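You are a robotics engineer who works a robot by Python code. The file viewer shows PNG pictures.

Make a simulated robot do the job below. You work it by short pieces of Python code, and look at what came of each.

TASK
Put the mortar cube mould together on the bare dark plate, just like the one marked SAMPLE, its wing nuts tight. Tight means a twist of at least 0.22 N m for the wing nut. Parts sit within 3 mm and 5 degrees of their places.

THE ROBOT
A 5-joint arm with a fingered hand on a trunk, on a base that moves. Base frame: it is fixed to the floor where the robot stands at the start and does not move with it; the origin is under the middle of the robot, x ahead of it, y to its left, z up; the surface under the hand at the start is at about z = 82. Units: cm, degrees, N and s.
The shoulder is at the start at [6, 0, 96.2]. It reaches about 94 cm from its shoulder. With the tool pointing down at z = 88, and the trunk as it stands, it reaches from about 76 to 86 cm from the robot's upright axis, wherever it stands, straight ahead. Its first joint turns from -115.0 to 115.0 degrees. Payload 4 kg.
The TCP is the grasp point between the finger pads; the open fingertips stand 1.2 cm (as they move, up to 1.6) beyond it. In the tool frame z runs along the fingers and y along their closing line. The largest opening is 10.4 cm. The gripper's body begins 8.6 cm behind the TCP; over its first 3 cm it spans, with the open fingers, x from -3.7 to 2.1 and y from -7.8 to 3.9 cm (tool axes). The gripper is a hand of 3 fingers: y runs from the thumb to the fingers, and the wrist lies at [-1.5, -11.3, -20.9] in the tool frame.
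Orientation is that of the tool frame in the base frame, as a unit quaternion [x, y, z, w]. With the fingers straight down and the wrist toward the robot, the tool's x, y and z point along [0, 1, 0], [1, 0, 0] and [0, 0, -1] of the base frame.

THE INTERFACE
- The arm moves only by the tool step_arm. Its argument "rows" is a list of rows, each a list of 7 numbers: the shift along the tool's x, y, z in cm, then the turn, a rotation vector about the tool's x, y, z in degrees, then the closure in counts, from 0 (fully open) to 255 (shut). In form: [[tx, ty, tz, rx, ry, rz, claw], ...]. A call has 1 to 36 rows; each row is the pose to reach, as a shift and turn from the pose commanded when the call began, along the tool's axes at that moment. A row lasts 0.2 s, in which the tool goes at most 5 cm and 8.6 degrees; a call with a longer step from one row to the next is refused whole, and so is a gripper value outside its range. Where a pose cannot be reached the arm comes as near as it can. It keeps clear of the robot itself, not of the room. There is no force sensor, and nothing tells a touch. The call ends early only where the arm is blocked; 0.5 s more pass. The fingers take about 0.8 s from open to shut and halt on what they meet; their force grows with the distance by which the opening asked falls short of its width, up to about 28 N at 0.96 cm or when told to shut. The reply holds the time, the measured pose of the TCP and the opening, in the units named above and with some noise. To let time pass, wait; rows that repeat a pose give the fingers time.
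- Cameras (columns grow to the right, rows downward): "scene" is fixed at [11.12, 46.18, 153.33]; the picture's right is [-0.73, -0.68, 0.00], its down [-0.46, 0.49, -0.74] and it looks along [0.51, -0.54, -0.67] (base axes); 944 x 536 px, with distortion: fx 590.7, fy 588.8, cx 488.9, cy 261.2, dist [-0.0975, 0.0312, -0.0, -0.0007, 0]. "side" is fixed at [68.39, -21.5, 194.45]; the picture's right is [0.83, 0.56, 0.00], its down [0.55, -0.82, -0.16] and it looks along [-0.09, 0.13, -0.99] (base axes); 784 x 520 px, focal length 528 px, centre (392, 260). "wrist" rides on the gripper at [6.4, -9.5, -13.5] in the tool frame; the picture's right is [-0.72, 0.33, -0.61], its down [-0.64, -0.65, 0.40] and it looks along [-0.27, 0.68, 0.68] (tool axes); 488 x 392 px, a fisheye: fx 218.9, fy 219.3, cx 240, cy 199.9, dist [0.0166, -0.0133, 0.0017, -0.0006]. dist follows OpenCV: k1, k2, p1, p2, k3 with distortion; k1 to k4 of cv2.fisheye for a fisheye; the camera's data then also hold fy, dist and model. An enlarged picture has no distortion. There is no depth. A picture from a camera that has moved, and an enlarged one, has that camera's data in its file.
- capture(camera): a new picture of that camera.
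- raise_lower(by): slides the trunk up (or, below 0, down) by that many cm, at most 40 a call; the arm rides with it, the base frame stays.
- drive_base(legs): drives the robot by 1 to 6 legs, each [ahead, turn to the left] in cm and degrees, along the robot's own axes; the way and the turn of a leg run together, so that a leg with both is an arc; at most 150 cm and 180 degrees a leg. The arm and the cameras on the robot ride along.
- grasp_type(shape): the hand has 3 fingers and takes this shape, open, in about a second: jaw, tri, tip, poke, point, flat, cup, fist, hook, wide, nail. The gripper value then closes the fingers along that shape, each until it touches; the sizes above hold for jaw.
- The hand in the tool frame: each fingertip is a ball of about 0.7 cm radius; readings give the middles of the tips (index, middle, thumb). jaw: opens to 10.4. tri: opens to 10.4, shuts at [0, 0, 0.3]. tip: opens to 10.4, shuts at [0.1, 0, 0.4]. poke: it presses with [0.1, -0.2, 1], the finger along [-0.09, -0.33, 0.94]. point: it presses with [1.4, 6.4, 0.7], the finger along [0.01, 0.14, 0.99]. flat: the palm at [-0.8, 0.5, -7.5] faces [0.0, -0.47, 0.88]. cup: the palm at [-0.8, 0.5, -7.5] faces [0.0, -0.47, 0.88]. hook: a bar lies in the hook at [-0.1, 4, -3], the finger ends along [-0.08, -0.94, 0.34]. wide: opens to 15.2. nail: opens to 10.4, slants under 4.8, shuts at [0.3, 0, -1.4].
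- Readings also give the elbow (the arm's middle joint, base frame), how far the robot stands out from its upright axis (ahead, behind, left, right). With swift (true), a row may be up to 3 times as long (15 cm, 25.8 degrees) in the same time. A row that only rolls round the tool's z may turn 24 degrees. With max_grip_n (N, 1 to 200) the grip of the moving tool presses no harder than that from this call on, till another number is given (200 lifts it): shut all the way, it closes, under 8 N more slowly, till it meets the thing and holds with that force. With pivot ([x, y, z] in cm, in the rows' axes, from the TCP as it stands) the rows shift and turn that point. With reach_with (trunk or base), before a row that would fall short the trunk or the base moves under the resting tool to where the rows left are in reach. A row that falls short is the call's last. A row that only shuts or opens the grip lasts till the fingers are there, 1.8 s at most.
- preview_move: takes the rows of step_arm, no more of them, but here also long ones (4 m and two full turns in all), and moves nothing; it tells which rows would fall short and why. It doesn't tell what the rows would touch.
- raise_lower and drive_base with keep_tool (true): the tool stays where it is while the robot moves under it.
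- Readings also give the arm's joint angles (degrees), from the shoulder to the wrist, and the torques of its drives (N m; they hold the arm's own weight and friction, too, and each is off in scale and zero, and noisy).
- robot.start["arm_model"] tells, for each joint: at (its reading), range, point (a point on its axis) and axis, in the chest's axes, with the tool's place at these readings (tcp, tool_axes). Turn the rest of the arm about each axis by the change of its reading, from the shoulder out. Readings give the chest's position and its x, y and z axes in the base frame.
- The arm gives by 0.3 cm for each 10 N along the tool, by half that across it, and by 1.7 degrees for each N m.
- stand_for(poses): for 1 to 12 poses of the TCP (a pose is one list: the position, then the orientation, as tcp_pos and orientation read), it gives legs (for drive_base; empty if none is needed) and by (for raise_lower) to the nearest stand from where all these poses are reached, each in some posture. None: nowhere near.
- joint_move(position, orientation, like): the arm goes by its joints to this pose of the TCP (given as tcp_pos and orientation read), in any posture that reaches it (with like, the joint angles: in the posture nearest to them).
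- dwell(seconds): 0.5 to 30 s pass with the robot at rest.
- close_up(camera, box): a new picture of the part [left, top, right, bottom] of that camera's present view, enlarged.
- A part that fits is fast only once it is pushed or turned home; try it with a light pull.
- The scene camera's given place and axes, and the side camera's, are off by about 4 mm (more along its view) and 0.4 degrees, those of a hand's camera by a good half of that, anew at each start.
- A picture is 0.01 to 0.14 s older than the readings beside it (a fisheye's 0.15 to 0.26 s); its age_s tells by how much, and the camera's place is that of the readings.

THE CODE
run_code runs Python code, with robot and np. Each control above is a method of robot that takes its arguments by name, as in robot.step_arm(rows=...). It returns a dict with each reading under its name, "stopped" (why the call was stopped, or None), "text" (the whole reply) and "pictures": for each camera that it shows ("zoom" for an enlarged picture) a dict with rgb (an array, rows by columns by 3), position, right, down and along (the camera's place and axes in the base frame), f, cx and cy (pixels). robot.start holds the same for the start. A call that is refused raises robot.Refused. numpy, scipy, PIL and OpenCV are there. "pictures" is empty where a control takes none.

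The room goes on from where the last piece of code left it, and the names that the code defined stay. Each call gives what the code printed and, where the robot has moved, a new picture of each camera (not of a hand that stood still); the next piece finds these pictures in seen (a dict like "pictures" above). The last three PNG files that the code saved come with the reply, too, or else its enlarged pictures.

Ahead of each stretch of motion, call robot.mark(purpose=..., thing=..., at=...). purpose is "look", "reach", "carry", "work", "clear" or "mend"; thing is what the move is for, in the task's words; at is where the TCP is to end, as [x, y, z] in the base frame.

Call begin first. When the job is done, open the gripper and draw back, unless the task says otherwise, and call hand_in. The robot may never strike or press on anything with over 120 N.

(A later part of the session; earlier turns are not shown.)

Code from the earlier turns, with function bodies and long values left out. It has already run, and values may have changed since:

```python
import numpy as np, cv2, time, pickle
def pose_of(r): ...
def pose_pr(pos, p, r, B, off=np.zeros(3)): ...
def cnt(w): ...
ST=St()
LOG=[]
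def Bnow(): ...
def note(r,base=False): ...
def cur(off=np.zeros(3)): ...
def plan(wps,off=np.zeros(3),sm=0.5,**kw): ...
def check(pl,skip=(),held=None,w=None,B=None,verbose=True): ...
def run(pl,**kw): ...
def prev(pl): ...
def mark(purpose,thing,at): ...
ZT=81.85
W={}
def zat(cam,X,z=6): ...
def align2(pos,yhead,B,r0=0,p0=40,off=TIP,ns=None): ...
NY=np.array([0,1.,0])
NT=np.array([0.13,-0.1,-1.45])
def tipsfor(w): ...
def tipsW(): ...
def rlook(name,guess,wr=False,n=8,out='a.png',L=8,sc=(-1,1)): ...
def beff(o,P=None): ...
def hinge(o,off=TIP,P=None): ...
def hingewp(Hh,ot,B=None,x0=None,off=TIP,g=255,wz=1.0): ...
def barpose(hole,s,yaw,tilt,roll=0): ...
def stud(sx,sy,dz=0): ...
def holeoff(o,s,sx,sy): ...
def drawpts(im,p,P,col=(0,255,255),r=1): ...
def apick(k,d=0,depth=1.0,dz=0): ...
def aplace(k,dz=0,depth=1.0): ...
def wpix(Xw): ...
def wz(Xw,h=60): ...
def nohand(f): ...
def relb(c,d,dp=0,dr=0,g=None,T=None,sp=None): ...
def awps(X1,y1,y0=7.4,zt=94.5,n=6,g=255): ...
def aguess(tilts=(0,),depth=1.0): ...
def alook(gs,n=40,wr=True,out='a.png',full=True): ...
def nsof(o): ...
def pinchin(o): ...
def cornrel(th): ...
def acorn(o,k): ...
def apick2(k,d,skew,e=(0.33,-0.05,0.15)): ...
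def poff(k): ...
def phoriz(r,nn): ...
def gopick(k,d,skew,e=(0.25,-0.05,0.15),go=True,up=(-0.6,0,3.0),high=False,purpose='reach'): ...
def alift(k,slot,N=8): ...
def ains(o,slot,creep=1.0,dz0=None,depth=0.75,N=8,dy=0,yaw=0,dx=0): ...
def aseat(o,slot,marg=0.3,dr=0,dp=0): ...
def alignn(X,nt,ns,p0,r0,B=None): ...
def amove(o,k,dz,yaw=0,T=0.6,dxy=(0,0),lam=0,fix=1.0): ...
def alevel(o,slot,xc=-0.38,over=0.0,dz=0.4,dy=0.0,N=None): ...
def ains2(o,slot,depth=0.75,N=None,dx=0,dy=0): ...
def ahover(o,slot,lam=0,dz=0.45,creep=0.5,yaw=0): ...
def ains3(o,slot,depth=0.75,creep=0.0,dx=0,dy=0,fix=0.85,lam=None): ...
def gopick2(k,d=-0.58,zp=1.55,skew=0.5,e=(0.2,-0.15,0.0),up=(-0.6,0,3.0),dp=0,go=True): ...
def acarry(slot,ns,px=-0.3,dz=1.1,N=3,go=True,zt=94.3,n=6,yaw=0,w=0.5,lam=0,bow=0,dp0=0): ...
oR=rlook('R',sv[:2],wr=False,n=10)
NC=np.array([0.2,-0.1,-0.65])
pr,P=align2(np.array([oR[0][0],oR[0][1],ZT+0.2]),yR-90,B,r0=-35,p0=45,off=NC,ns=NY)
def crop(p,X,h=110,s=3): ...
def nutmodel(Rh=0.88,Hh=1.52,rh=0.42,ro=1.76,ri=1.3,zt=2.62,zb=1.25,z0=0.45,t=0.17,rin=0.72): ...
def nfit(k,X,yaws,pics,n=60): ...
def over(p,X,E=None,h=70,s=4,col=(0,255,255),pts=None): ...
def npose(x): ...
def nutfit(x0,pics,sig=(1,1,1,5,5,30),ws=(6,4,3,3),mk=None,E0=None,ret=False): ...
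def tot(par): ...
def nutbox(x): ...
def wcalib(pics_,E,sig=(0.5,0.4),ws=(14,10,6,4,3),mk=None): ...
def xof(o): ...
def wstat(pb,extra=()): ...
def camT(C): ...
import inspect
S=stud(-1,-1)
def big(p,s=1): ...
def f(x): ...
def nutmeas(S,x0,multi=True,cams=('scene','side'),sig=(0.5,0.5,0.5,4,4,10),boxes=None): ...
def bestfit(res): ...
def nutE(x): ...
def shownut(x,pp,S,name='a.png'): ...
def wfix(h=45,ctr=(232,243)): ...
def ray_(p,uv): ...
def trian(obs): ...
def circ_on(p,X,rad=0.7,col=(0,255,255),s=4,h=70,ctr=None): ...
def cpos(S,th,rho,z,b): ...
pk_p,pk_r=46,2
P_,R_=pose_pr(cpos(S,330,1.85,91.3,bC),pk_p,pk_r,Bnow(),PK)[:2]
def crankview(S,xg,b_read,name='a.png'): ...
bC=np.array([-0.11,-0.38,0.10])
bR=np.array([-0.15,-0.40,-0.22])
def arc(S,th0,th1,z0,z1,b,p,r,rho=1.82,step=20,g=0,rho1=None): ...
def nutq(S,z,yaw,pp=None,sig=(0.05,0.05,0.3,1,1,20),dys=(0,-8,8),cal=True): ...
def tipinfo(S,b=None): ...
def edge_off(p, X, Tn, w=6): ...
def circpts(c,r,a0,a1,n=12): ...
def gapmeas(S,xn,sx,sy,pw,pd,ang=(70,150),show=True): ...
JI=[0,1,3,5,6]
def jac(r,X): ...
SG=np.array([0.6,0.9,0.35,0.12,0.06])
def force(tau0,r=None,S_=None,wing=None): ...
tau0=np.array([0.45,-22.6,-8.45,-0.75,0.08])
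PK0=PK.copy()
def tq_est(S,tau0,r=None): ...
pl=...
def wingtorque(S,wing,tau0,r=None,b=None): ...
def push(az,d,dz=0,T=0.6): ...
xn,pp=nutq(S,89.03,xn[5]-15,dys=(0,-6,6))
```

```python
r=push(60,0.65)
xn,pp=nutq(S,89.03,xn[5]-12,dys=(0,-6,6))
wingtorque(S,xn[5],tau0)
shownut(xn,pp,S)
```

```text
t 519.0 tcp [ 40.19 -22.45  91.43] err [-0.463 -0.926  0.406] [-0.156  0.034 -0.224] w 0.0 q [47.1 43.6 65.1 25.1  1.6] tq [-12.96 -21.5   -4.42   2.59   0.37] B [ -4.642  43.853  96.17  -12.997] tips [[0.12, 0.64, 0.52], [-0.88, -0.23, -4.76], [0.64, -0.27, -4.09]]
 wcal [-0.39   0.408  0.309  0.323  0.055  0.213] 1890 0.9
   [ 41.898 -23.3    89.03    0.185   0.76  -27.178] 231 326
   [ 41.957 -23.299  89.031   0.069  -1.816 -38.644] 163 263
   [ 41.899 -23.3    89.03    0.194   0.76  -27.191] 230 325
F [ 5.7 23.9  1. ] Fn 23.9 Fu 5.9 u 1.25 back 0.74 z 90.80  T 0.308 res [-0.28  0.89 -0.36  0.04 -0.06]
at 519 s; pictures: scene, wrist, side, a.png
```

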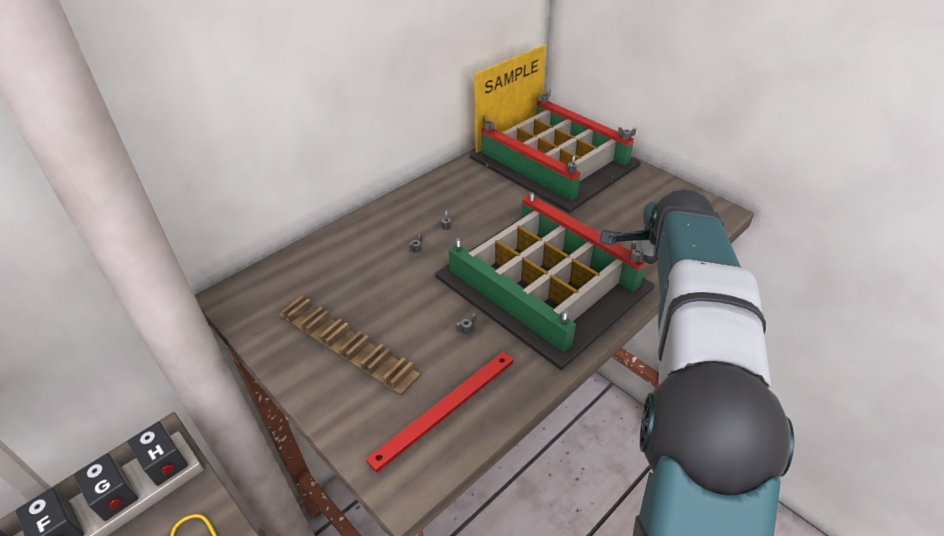

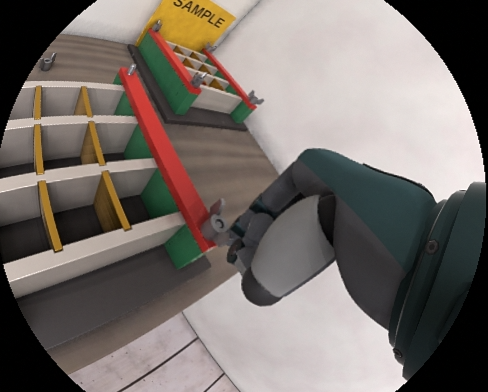

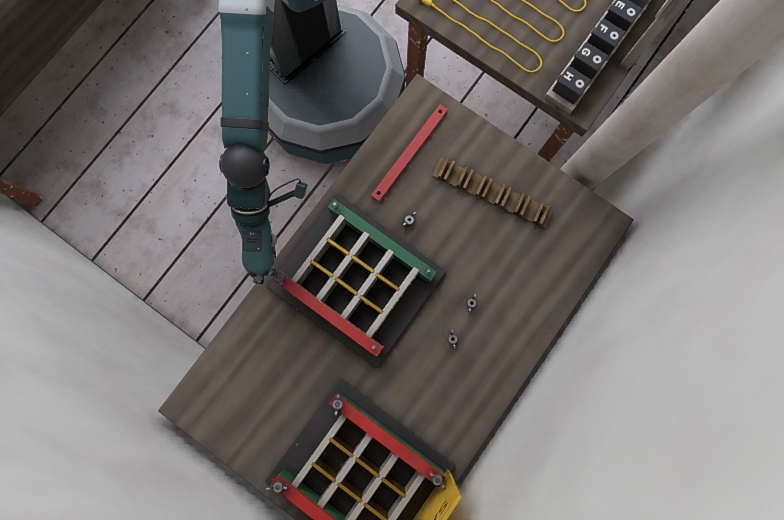

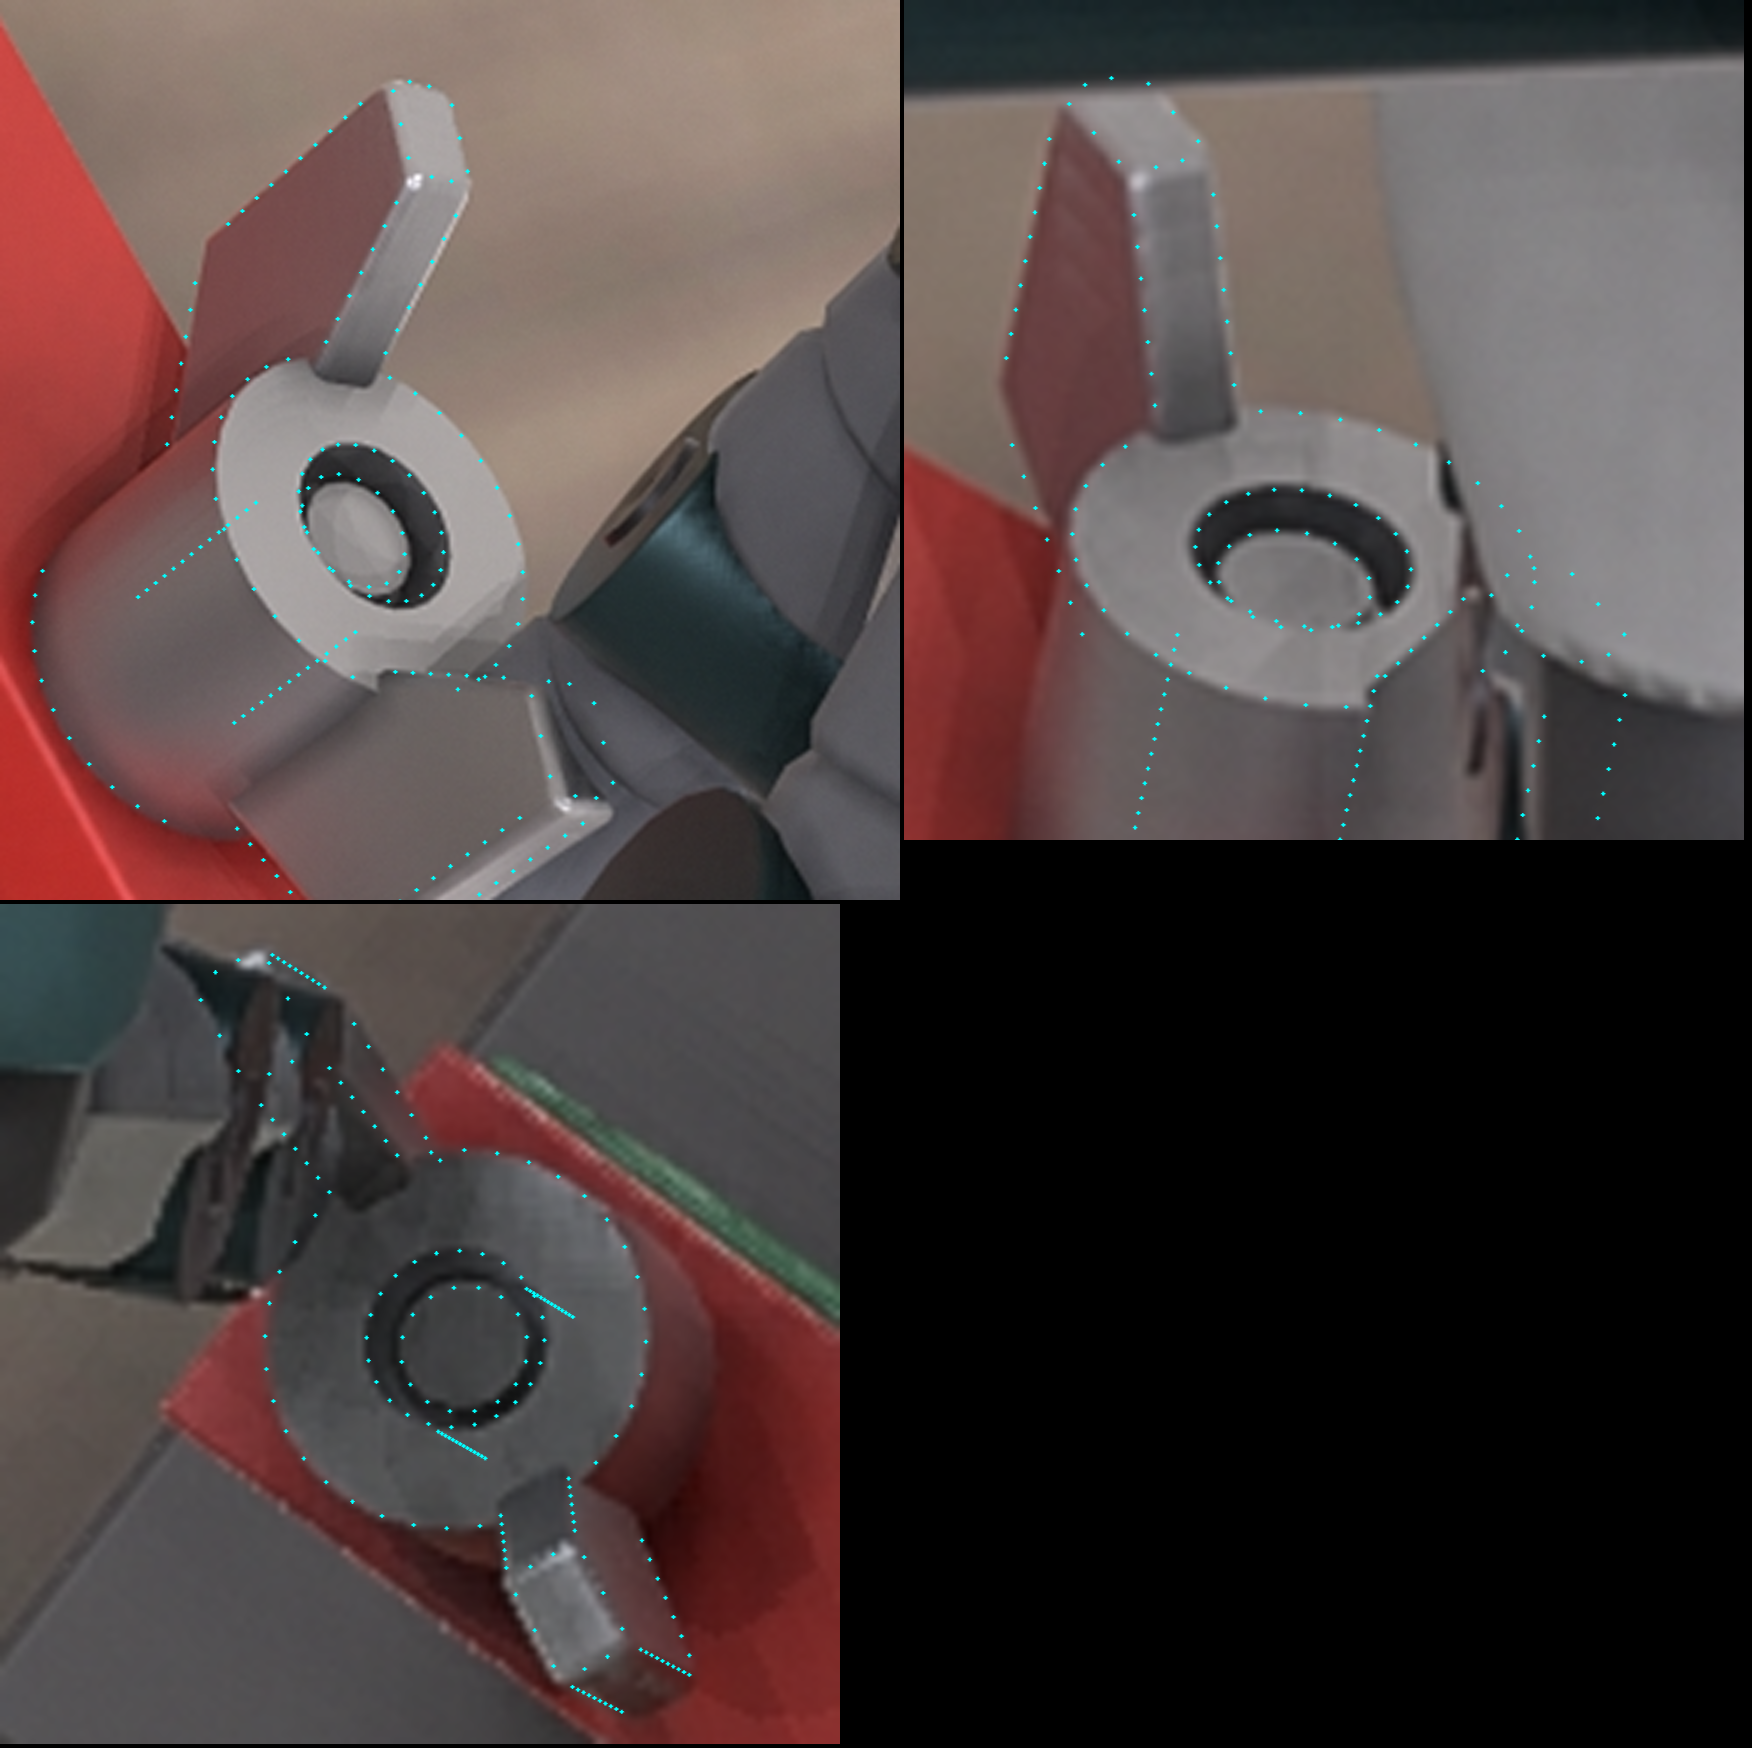

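```python
r=push(63,0.55)
xn,pp=nutq(S,89.03,xn[5]-8,dys=(0,-4,4))
wingtorque(S,xn[5],tau0)
shownut(xn,pp,S)
```

```text
t 520.4 tcp [ 40.25 -22.34  91.27] err [-0.653 -1.305  0.246] [-0.075  0.173 -0.584] w 0.0 q [47.  43.4 65.5 25.   1.6] tq [-17.39 -21.23  -2.32   3.59   0.51] B [ -4.642  43.851  96.171 -12.997] tips [[0.18, 0.41, 0.45], [-0.88, -0.23, -4.76], [0.64, -0.27, -4.09]]
 wcal [-0.323  0.349  0.414  0.262  0.015  0.149] 1884 0.91
   [ 41.904 -23.298  89.03    0.29    0.279 -37.745] 215 319
   [ 41.904 -23.297  89.03    0.347   0.297 -37.775] 217 319
   [ 41.905 -23.298  89.031   0.279   0.253 -37.773] 216 319
F [ 8.4 30.7 -0. ] Fn 29.4 Fu 12.2 u 1.31 back 0.68 z 90.67  T 0.406 res [-0.29  0.1  -0.06 -0.01 -0.07]
at 520 s; pictures: scene, wrist, side, a.png
```

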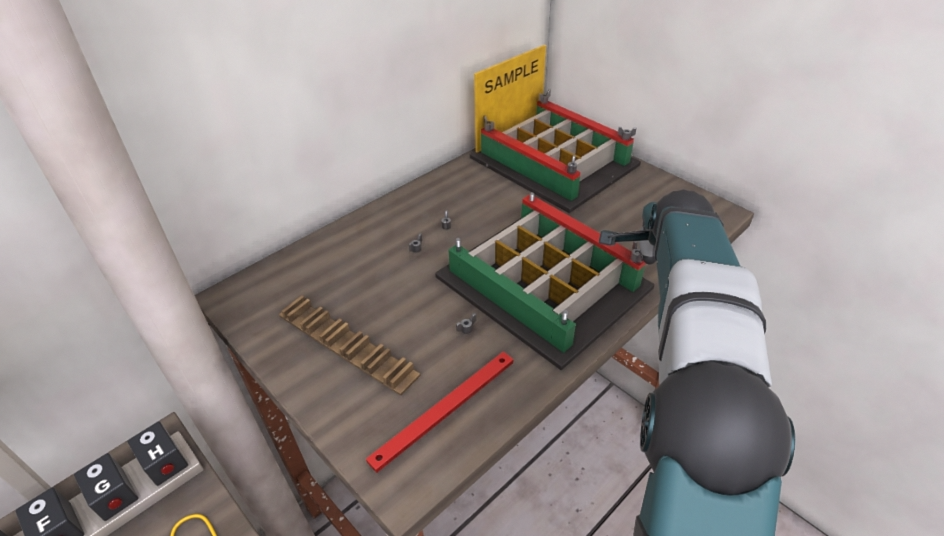

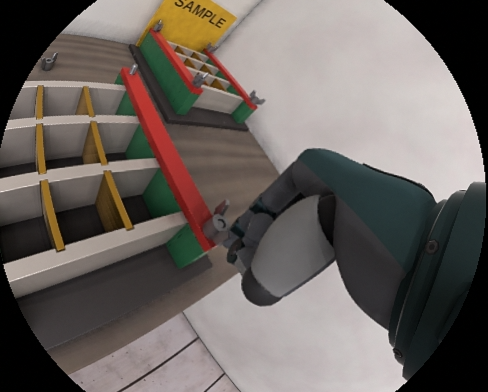

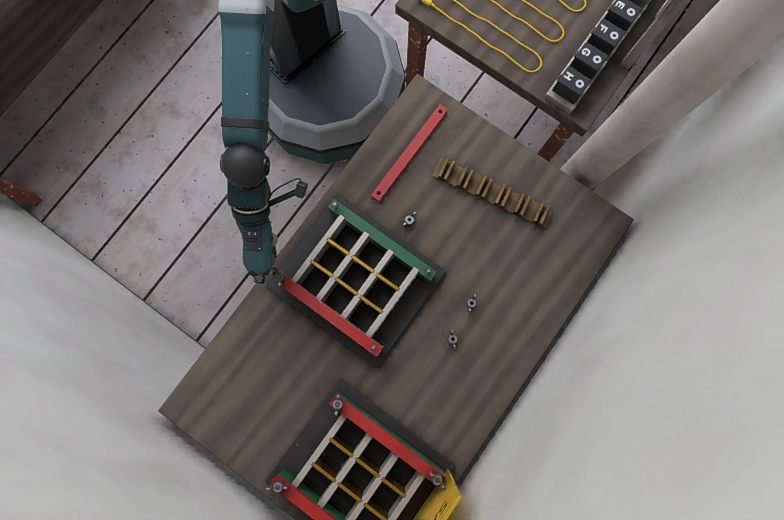

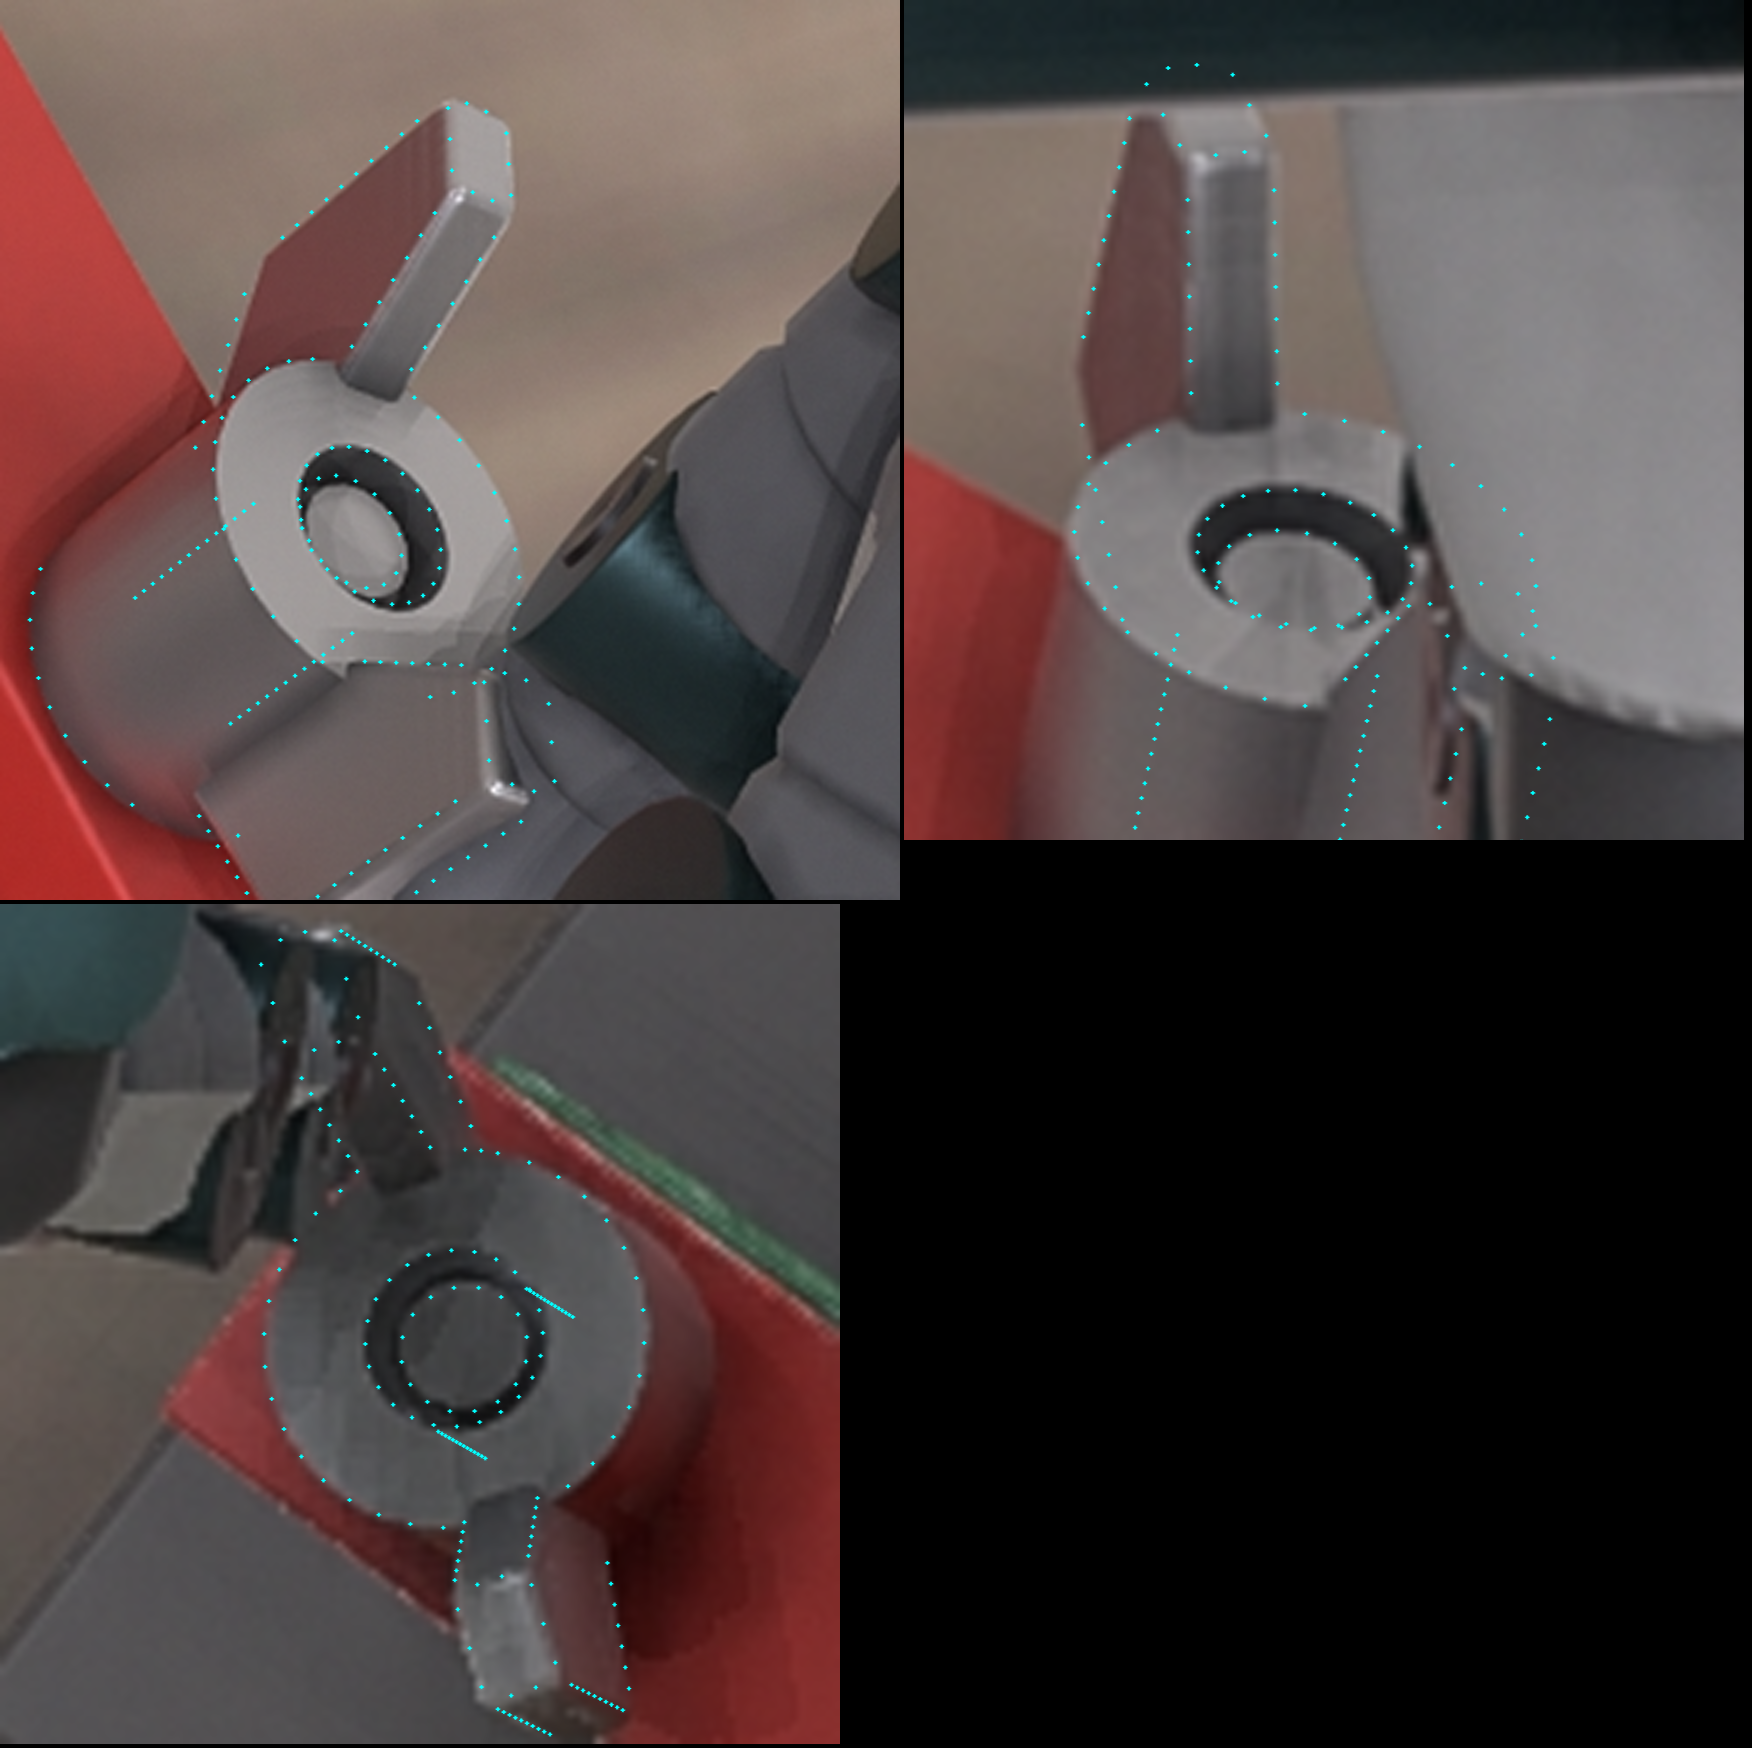

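```python
print(oR)
W['nNR']=(np.array([S[0],S[1],90.3]),np.eye(3),np.array([1.9,1.9,1.3]))
o=rlook('R',oR)
print(o)
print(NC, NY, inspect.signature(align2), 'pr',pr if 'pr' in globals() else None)
```

```text
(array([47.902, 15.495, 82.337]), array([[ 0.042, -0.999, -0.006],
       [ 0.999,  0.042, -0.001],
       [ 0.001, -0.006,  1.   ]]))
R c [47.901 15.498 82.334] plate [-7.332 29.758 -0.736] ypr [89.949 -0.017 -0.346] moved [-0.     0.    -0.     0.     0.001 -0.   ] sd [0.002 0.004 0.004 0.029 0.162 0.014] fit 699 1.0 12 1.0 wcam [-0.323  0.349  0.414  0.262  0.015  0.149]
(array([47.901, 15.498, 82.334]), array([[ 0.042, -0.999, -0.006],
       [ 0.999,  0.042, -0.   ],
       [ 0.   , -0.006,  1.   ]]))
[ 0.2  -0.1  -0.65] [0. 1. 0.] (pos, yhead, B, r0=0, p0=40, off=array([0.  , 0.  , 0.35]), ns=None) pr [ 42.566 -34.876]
at 520 s; pictures: a.png
```

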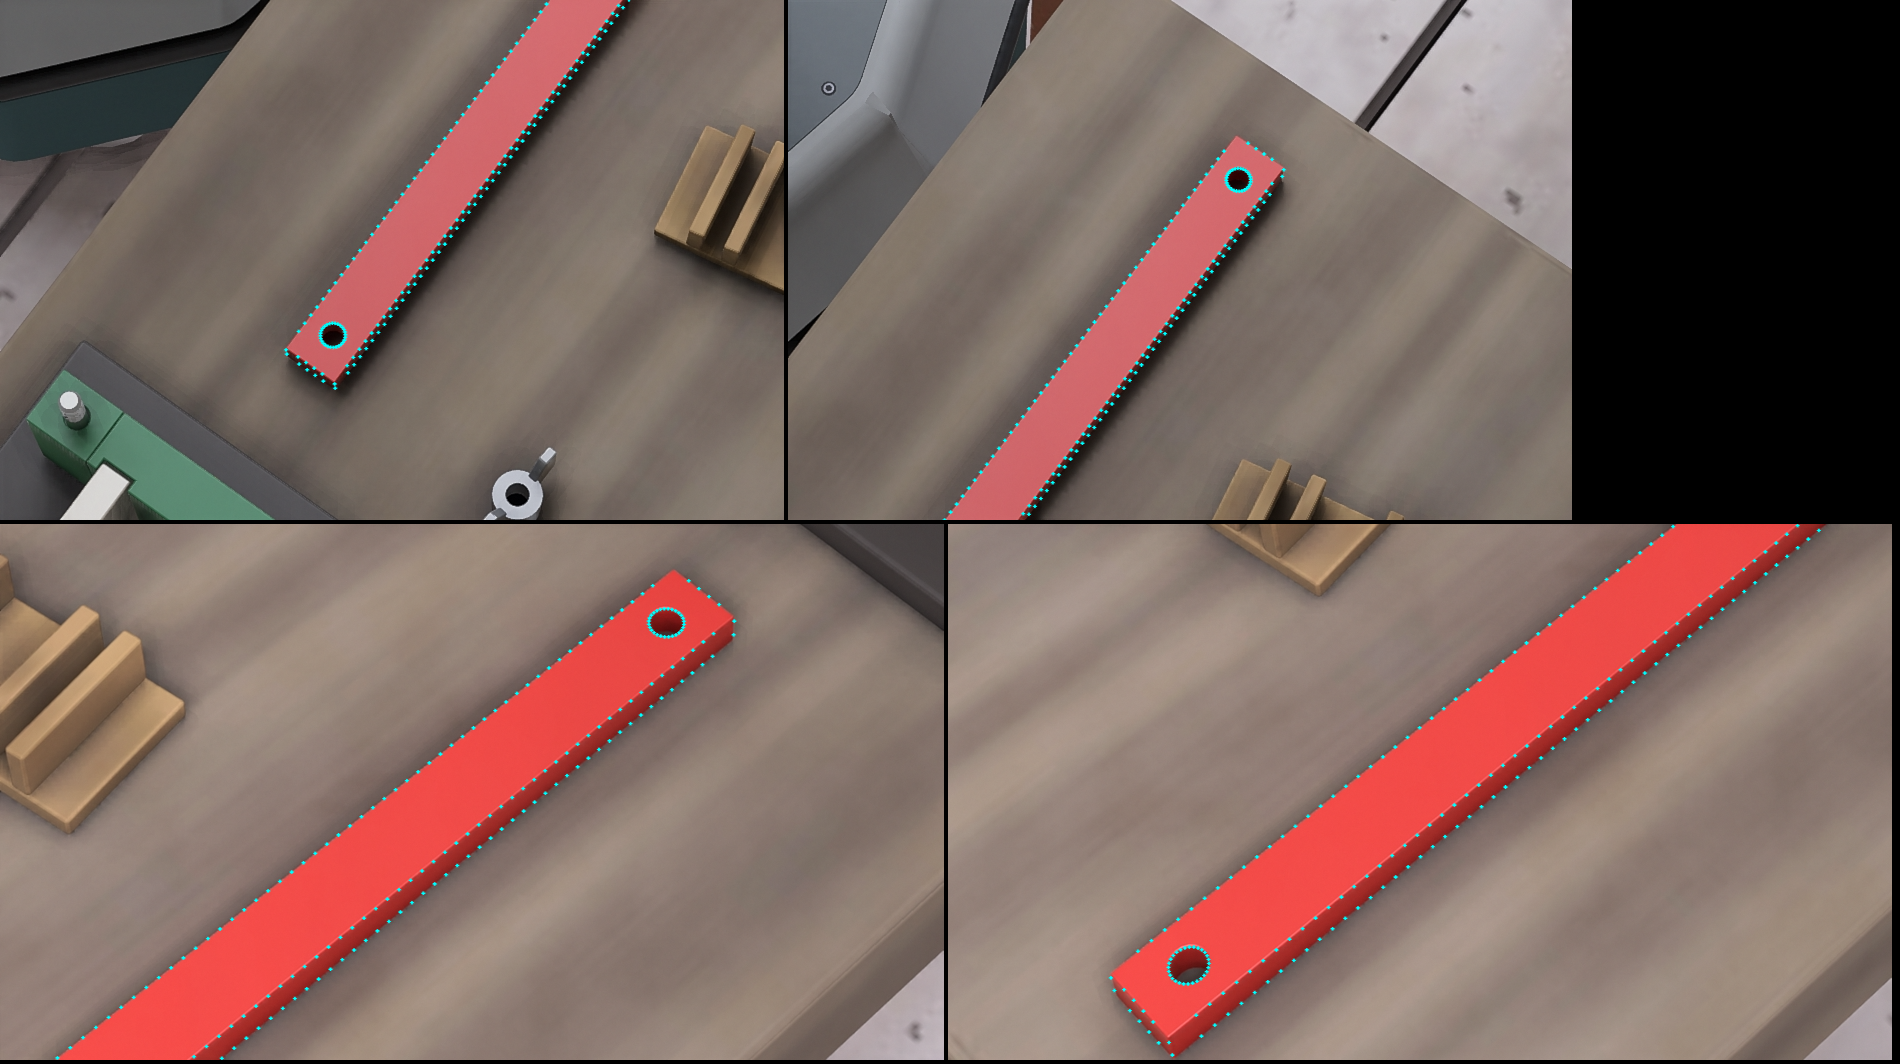

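```python
oR=o
B=Bnow()
c=cur(PK0); print(c)
a=cpos(S,183,1.95,90.9,bC); print(a)
pr=align2(oR[0],-2.4,B,r0=-35,p0=42,off=NC,ns=NY); print(pr)
P_,R_=pose_pr(oR[0],pr[0],pr[1],B,NC)[:2]; print(P_,R_, 'tips centre',P_+R_@NT)
hov=[oR[0][0],oR[0][1],oR[0][2]+6.0]
pl=plan([[*a,pk_p,pk_r,0,-0.8],[a[0]-0.1,a[1],94.5,pk_p,pk_r,0],[a[0]+1.0,a[1]+8,97.5,pk_p,pk_r-6,0],[45.5,3,96,44,-24,0],[*(P_+R_@PK0+[0,0,6.0]),pr[0],pr[1],0]],off=PK0)
check(pl[6:],skip=()); print(len(pl)); prev(pl[:36])
```

```text
[ 41.145 -20.959  90.704  46.001   2.002]
[ 40.108 -23.047  90.8  ]
(array([ 42.56 , -34.858]), (array([47.983, 15.058, 81.812]), array([[ 0.039,  0.999, -0.016],
       [ 0.921, -0.042, -0.386],
       [-0.387, -0.   , -0.922]])))
Traceback (most recent call last):
  File "code249", line 6, in <module>
    P_,R_=pose_pr(oR[0],pr[0],pr[1],B,NC)[:2]; print(P_,R_, 'tips centre',P_+R_@NT)
          ~~~~~~~^^^^^^^^^^^^^^^^^^^^^^^^
ValueError: setting an array element with a sequence.
at 520 s; pictures: none, as the robot has not moved
```

```python
print(type(LOG),len(LOG),type(LOG[-1]), LOG[-1].keys() if isinstance(LOG[-1],dict) else LOG[-1])
for i,e in enumerate(LOG):
    if isinstance(e,dict) and e.get('shape')=='nail':
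        P,R=pose_of(e); ft=np.array(e['fingertips']); T=P+ft@R.T
        print(i,e['time_s'],np.round(P,2),'zdir',np.round(R[:,2],2),'w',e['grip_width'],'idx',np.round(ft[0],2),'thumb',np.round(ft[2],2),'zt',np.round(T[[0,2],2]-ZT,2),'tq',np.array(e['joint torques'])[JI])
```

```text
<class 'list'> 234 <class 'dict'> dict_keys(['stopped', 'time_s', 'tcp_pos', 'orientation', 'grip_width', 'shape', 'fingertips', 'joint angles', 'joint torques', 'elbow', "joints allow a turn about the tool's z of", 'trunk travel left (down, up)', 'robot x, y, heading', 'stands out', 'chest position', 'chest axes'])
88 219.5 [87.47 -6.99 85.37] zdir [-0.01 -0.04 -1.  ] w 9.37 idx [0.03 4.98 0.52] thumb [-0.03 -5.75  0.29] zt [2.95 3.28] tq [  0.56 -23.39  -8.19  -0.64   0.08]
89 221.6 [87.47 -6.99 85.37] zdir [-0.01 -0.04 -1.  ] w 3.21 idx [ 0.12  2.19 -1.41] thumb [ 0.15 -2.42 -1.48] zt [4.9  5.02] tq [  0.4  -23.32  -8.25  -0.68   0.09]
90 223.7 [87.54 -6.85 81.28] zdir [ 0.01 -0.06 -1.  ] w 3.31 idx [ 0.24  2.25 -1.48] thumb [ 0.21 -2.36 -1.48] zt [0.91 0.88] tq [  0.53 -19.94  -5.43  -0.05   0.03]
91 224.4 [87.54 -6.87 81.26] zdir [ 0.01 -0.06 -1.  ] w 2.62 idx [ 0.31  1.77 -1.5 ] thumb [ 0.23 -2.05 -1.55] zt [0.9  0.93] tq [  0.41 -19.59  -6.09   0.15   0.01]
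92 226.6 [87.53 -7.   82.27] zdir [ 0.   -0.06 -1.  ] w 1.43 idx [ 0.34  1.39 -1.16] thumb [ 0.36 -1.84 -1.4 ] zt [1.56 1.79] tq [  0.55 -27.01  -9.99  -1.25   0.1 ]
93 228.6 [87.54 -7.   82.27] zdir [ 0.   -0.06 -1.  ] w 1.43 idx [ 0.34  1.39 -1.16] thumb [ 0.36 -1.84 -1.4 ] zt [1.56 1.79] tq [  0.4  -26.7  -10.18  -1.2    0.12]
94 233.3 [ 56.95 -17.29  88.73] zdir [ 0.01 -0.04 -1.  ] w 1.47 idx [ 0.36  1.39 -1.22] thumb [ 0.21 -1.8  -1.38] zt [8.12 8.21] tq [  0.65 -12.12  -8.9   -1.28   0.12]
95 234.9 [ 56.98 -17.25  87.62] zdir [ 0.01 -0.04 -1.  ] w 1.51 idx [ 0.36  1.39 -1.22] thumb [ 0.21 -1.8  -1.38] zt [7.01 7.1 ] tq [ 0.26 -9.03 -6.77 -0.57  0.09]
96 237.6 [ 57.15 -17.27  91.49] zdir [ 0.01 -0.04 -1.  ] w 3.3 idx [ 0.21  2.38 -1.35] thumb [ 0.23 -2.46 -1.52] zt [11.04 11.09] tq [  0.34 -10.    -7.32  -0.65   0.11]
201 463.4 [47.81 15.   89.07] zdir [-0.02 -0.39 -0.92] w 9.91 idx [0.08 5.56 0.27] thumb [ 0.06 -5.89  0.2 ] zt [6.91 7.04] tq [  0.3  -12.88  -7.36  -0.76   0.08]
202 465.9 [43.27 17.25 84.23] zdir [-0.04 -0.08 -1.  ] w 3.05 idx [ 0.18  2.05 -1.39] thumb [ 0.17 -2.28 -1.54] zt [3.74 3.9 ] tq [  0.39 -12.29  -6.85  -0.65   0.05]
203 467.8 [43.37 16.99 81.98] zdir [-0.04 -0.08 -1.  ] w 3.05 idx [ 0.19  2.22 -1.39] thumb [ 0.18 -2.34 -1.53] zt [1.49 1.64] tq [ 0.19 -8.34 -2.64  0.47  0.04]
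204 469.5 [43.16 17.03 81.95] zdir [-0.04 -0.08 -1.  ] w 1.21 idx [ 0.28  1.16 -1.44] thumb [ 0.33 -1.48 -1.51] zt [1.5  1.58] tq [  0.   -10.77  -4.11  -0.08   0.11]
205 470.0 [43.16 17.04 81.95] zdir [-0.04 -0.08 -1.  ] w 1.2 idx [ 0.28  1.16 -1.44] thumb [ 0.33 -1.48 -1.51] zt [1.5  1.58] tq [  0.16 -10.52  -4.66  -0.14   0.09]
206 471.8 [43.31 17.06 83.81] zdir [-0.04 -0.08 -1.  ] w 1.1 idx [ 0.31  1.18 -1.33] thumb [ 0.33 -1.48 -1.51] zt [3.25 3.44] tq [  0.31 -12.59  -7.08  -0.66   0.08]
207 472.3 [43.31 17.06 83.81] zdir [-0.04 -0.08 -1.  ] w 1.1 idx [ 0.31  1.18 -1.33] thumb [ 0.33 -1.48 -1.51] zt [3.25 3.44] tq [  0.51 -12.3   -6.79  -0.77   0.08]
208 476.0 [ 41.61 -23.56  91.42] zdir [-0.07 -0.05 -1.  ] w 1.06 idx [ 0.31  1.18 -1.33] thumb [ 0.18 -1.46 -1.51] zt [10.86 11.06] tq [  0.29 -23.47  -8.82  -0.63   0.09]
209 476.5 [ 41.63 -23.56  91.37] zdir [-0.07 -0.05 -1.  ] w 1.06 idx [ 0.31  1.18 -1.33] thumb [ 0.18 -1.46 -1.51] zt [10.81 11.01] tq [  0.49 -24.83  -8.28  -0.77   0.08]
210 478.3 [ 41.96 -23.46  90.92] zdir [-0.07 -0.12 -0.99] w 1.06 idx [ 0.31  1.18 -1.33] thumb [ 0.18 -1.46 -1.51] zt [10.39 10.48] tq [  1.04 -24.28  -8.35  -0.82   0.04]
211 480.4 [ 41.97 -23.4   90.18] zdir [-0.07 -0.12 -0.99] w 1.06 idx [ 0.31  1.18 -1.33] thumb [ 0.18 -1.46 -1.51] zt [9.65 9.74] tq [ -0.03 -24.12  -8.63  -0.7    0.12]
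212 482.2 [ 41.8  -23.48  90.02] zdir [-0.07 -0.12 -0.99] w 1.05 idx [ 0.31  1.18 -1.33] thumb [ 0.18 -1.46 -1.51] zt [9.49 9.58] tq [  0.93 -23.42  -8.8   -0.68   0.05]
213 483.7 [ 41.86 -23.54  89.7 ] zdir [-0.08 -0.12 -0.99] w 1.08 idx [ 0.31  1.18 -1.33] thumb [ 0.18 -1.46 -1.51] zt [9.17 9.26] tq [  0.14 -20.89  -6.71  -0.29   0.1 ]
214 485.0 [ 41.84 -23.5   89.69] zdir [-0.07 -0.12 -0.99] w 3.27 idx [ 0.23  2.29 -1.41] thumb [ 0.1  -2.44 -1.52] zt [9.3  9.23] tq [  0.83 -21.01  -6.66  -0.69   0.07]
215 487.3 [ 41.94 -23.44  95.43] zdir [-0.07 -0.11 -0.99] w 3.26 idx [ 0.23  2.29 -1.41] thumb [ 0.17 -2.36 -1.53] zt [15.04 14.98] tq [  0.62 -23.25  -8.41  -0.74   0.11]
at 520 s; pictures: none, as the robot has not moved
```

```python
pr,_=align2(oR[0],-2.4,B,r0=-35,p0=42,off=NT,ns=NY); print(pr)
bR1=np.array([0.1,-0.05,0.1])
G=np.array([oR[0][0],oR[0][1],ZT+0.66])-bR1
P_,R_=pose_pr(G+[0,0,6.2],pr[0],pr[1],B,NT)[:2]
pl=plan([[*a,pk_p,pk_r,0,-0.8],[a[0]-0.1,a[1],94.3,pk_p,pk_r,0],[a[0]+1.5,a[1]+9,96.5,pk_p,pk_r-7,0],[45.5,2,95,44,-24,0],[*(P_+R_@PK0),pr[0],pr[1],0]],off=PK0)
check(pl[8:],skip=()); print(len(pl)); prev(pl[:36])
for q in pl[:12]: print(np.round(q[0][0]+q[0][1]@PK0,2))
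```

```text
[ 42.662 -35.149]
rows 12 joint margin 29.7 q_end [ 16.785  14.561 117.347   5.436 -35.149] hand [(2.4, 'rack', 11), (4.15, 'table', 11), (4.88, 'nNR', 0), (5.41, 'sNL', 2), (5.47, 'R1', 11)] held []
20
every row is in reach
[ 41.09 -21.07  90.71]
[ 40.94 -21.36  90.72]
[ 40.71 -21.84  90.74]
[ 40.46 -22.34  90.77]
[ 40.23 -22.76  91.32]
[ 40.17 -22.5   92.77]
[ 40.42 -20.81  94.48]
[ 40.93 -17.85  95.57]
[ 41.57 -14.58  96.1 ]
[ 42.26 -11.38  96.21]
[43.02 -8.24 95.96]
[43.78 -5.11 95.66]
at 520 s; pictures: scene, wrist, side
```

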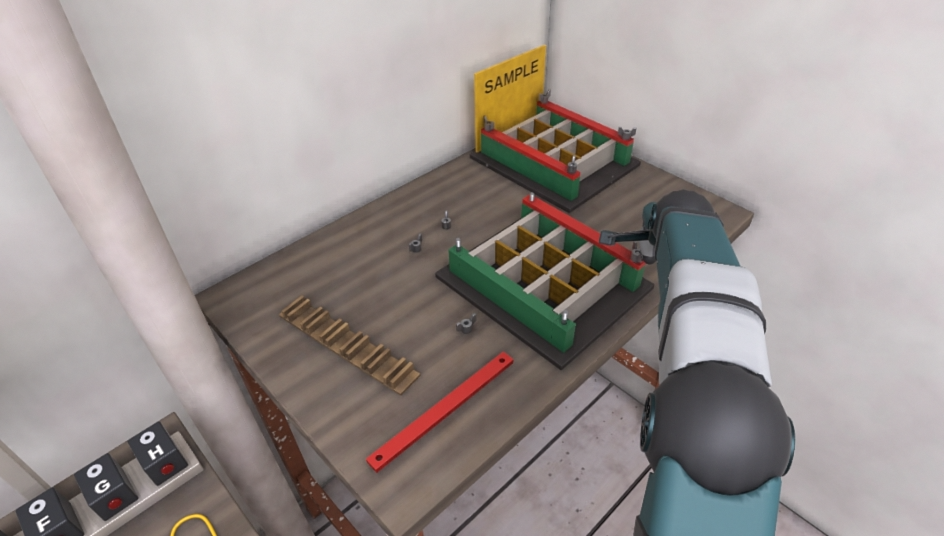

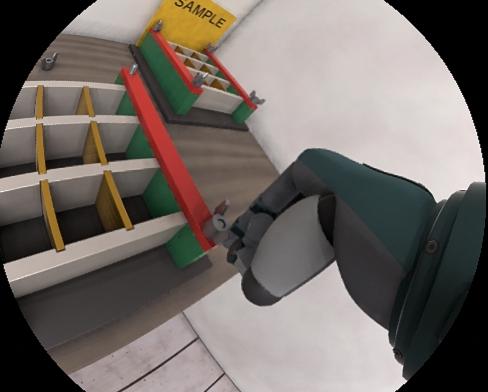

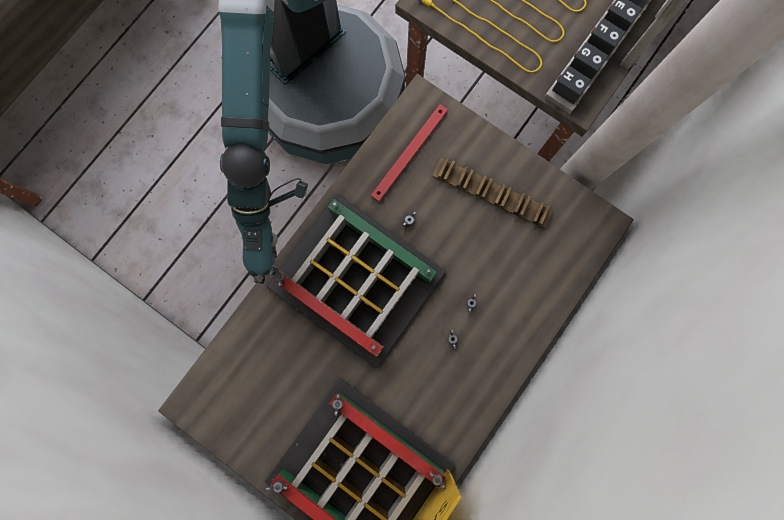

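```python
mark('clear','wing nut',[a[0],a[1],94.5])
pl=plan([[*a,pk_p,pk_r,0,-0.8],[a[0]-0.1,a[1],94.3,pk_p,pk_r,0,-0.8],[a[0]+1.5,a[1]+9,96.5,pk_p,pk_r-7,0],[45.5,2,95,44,-24,0],[*(P_+R_@PK0),pr[0],pr[1],0]],off=PK0)
print(len(pl))
mark('reach','red bar',list(P_))
r=run(pl)
r=robot.grasp_type(shape='nail'); note(r); ST.g=0
pl=plan([[*(G+[0,0,4.0]),pr[0],pr[1],cnt(3.6),-0.8],[*(G+[0,0,1.9]),pr[0],pr[1],cnt(3.3),-0.6]],off=NT)
check(pl,skip=('R1',))
r=run(pl)
print(tipsW())
ps=zat('scene',oR[0]+[0,0,1]); pd=zat('side',oR[0]+[0,0,1]); pw=wz(oR[0]+[0,0,1],60)
big(ps).save('a.png'); big(pd).save('b.png'); big(pw,2).save('c.png')
```

```text
23
t 525.4 tcp [47.66 14.87 87.68] err [-0.212  0.011  0.354] [-0.284  0.509  0.403] w 0.0 q [ 16.9  13.9 117.4   6.3 -35.8] tq [ -0.08 -13.23  -6.86  -0.79   0.13] B [ -4.641  43.85   96.171 -12.997] tips [[0.2, -0.31, 0.16], [-0.88, -0.23, -4.76], [0.63, -0.37, -4.09]]
rows 10 joint margin 27.8 q_end [ 16.784  19.304 119.214  -1.174 -35.149] hand [(1.71, 'table', 9), (2.03, 'rack', 9), (9.86, 'n2', 0), (15.87, 'plate', 3)] held []
t 528.9 tcp [47.57 14.9  83.31] err [-0.302  0.041  0.284] [-0.191  0.411  0.34 ] w 3.43 q [ 16.9  18.7 119.5  -0.5 -35.8] tq [  0.52 -14.18  -6.39  -0.78   0.09] B [ -4.64   43.849  96.171 -12.997] tips [[0.21, 2.36, -1.36], [-0.92, -0.4, -4.7], [0.06, -2.5, -1.48]]
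[[49.963 15.542 84.461]
 [47.239 15.916 87.996]
 [45.104 15.627 84.665]]
at 529 s; pictures: scene, wrist, side, a.png, b.png, c.png
```

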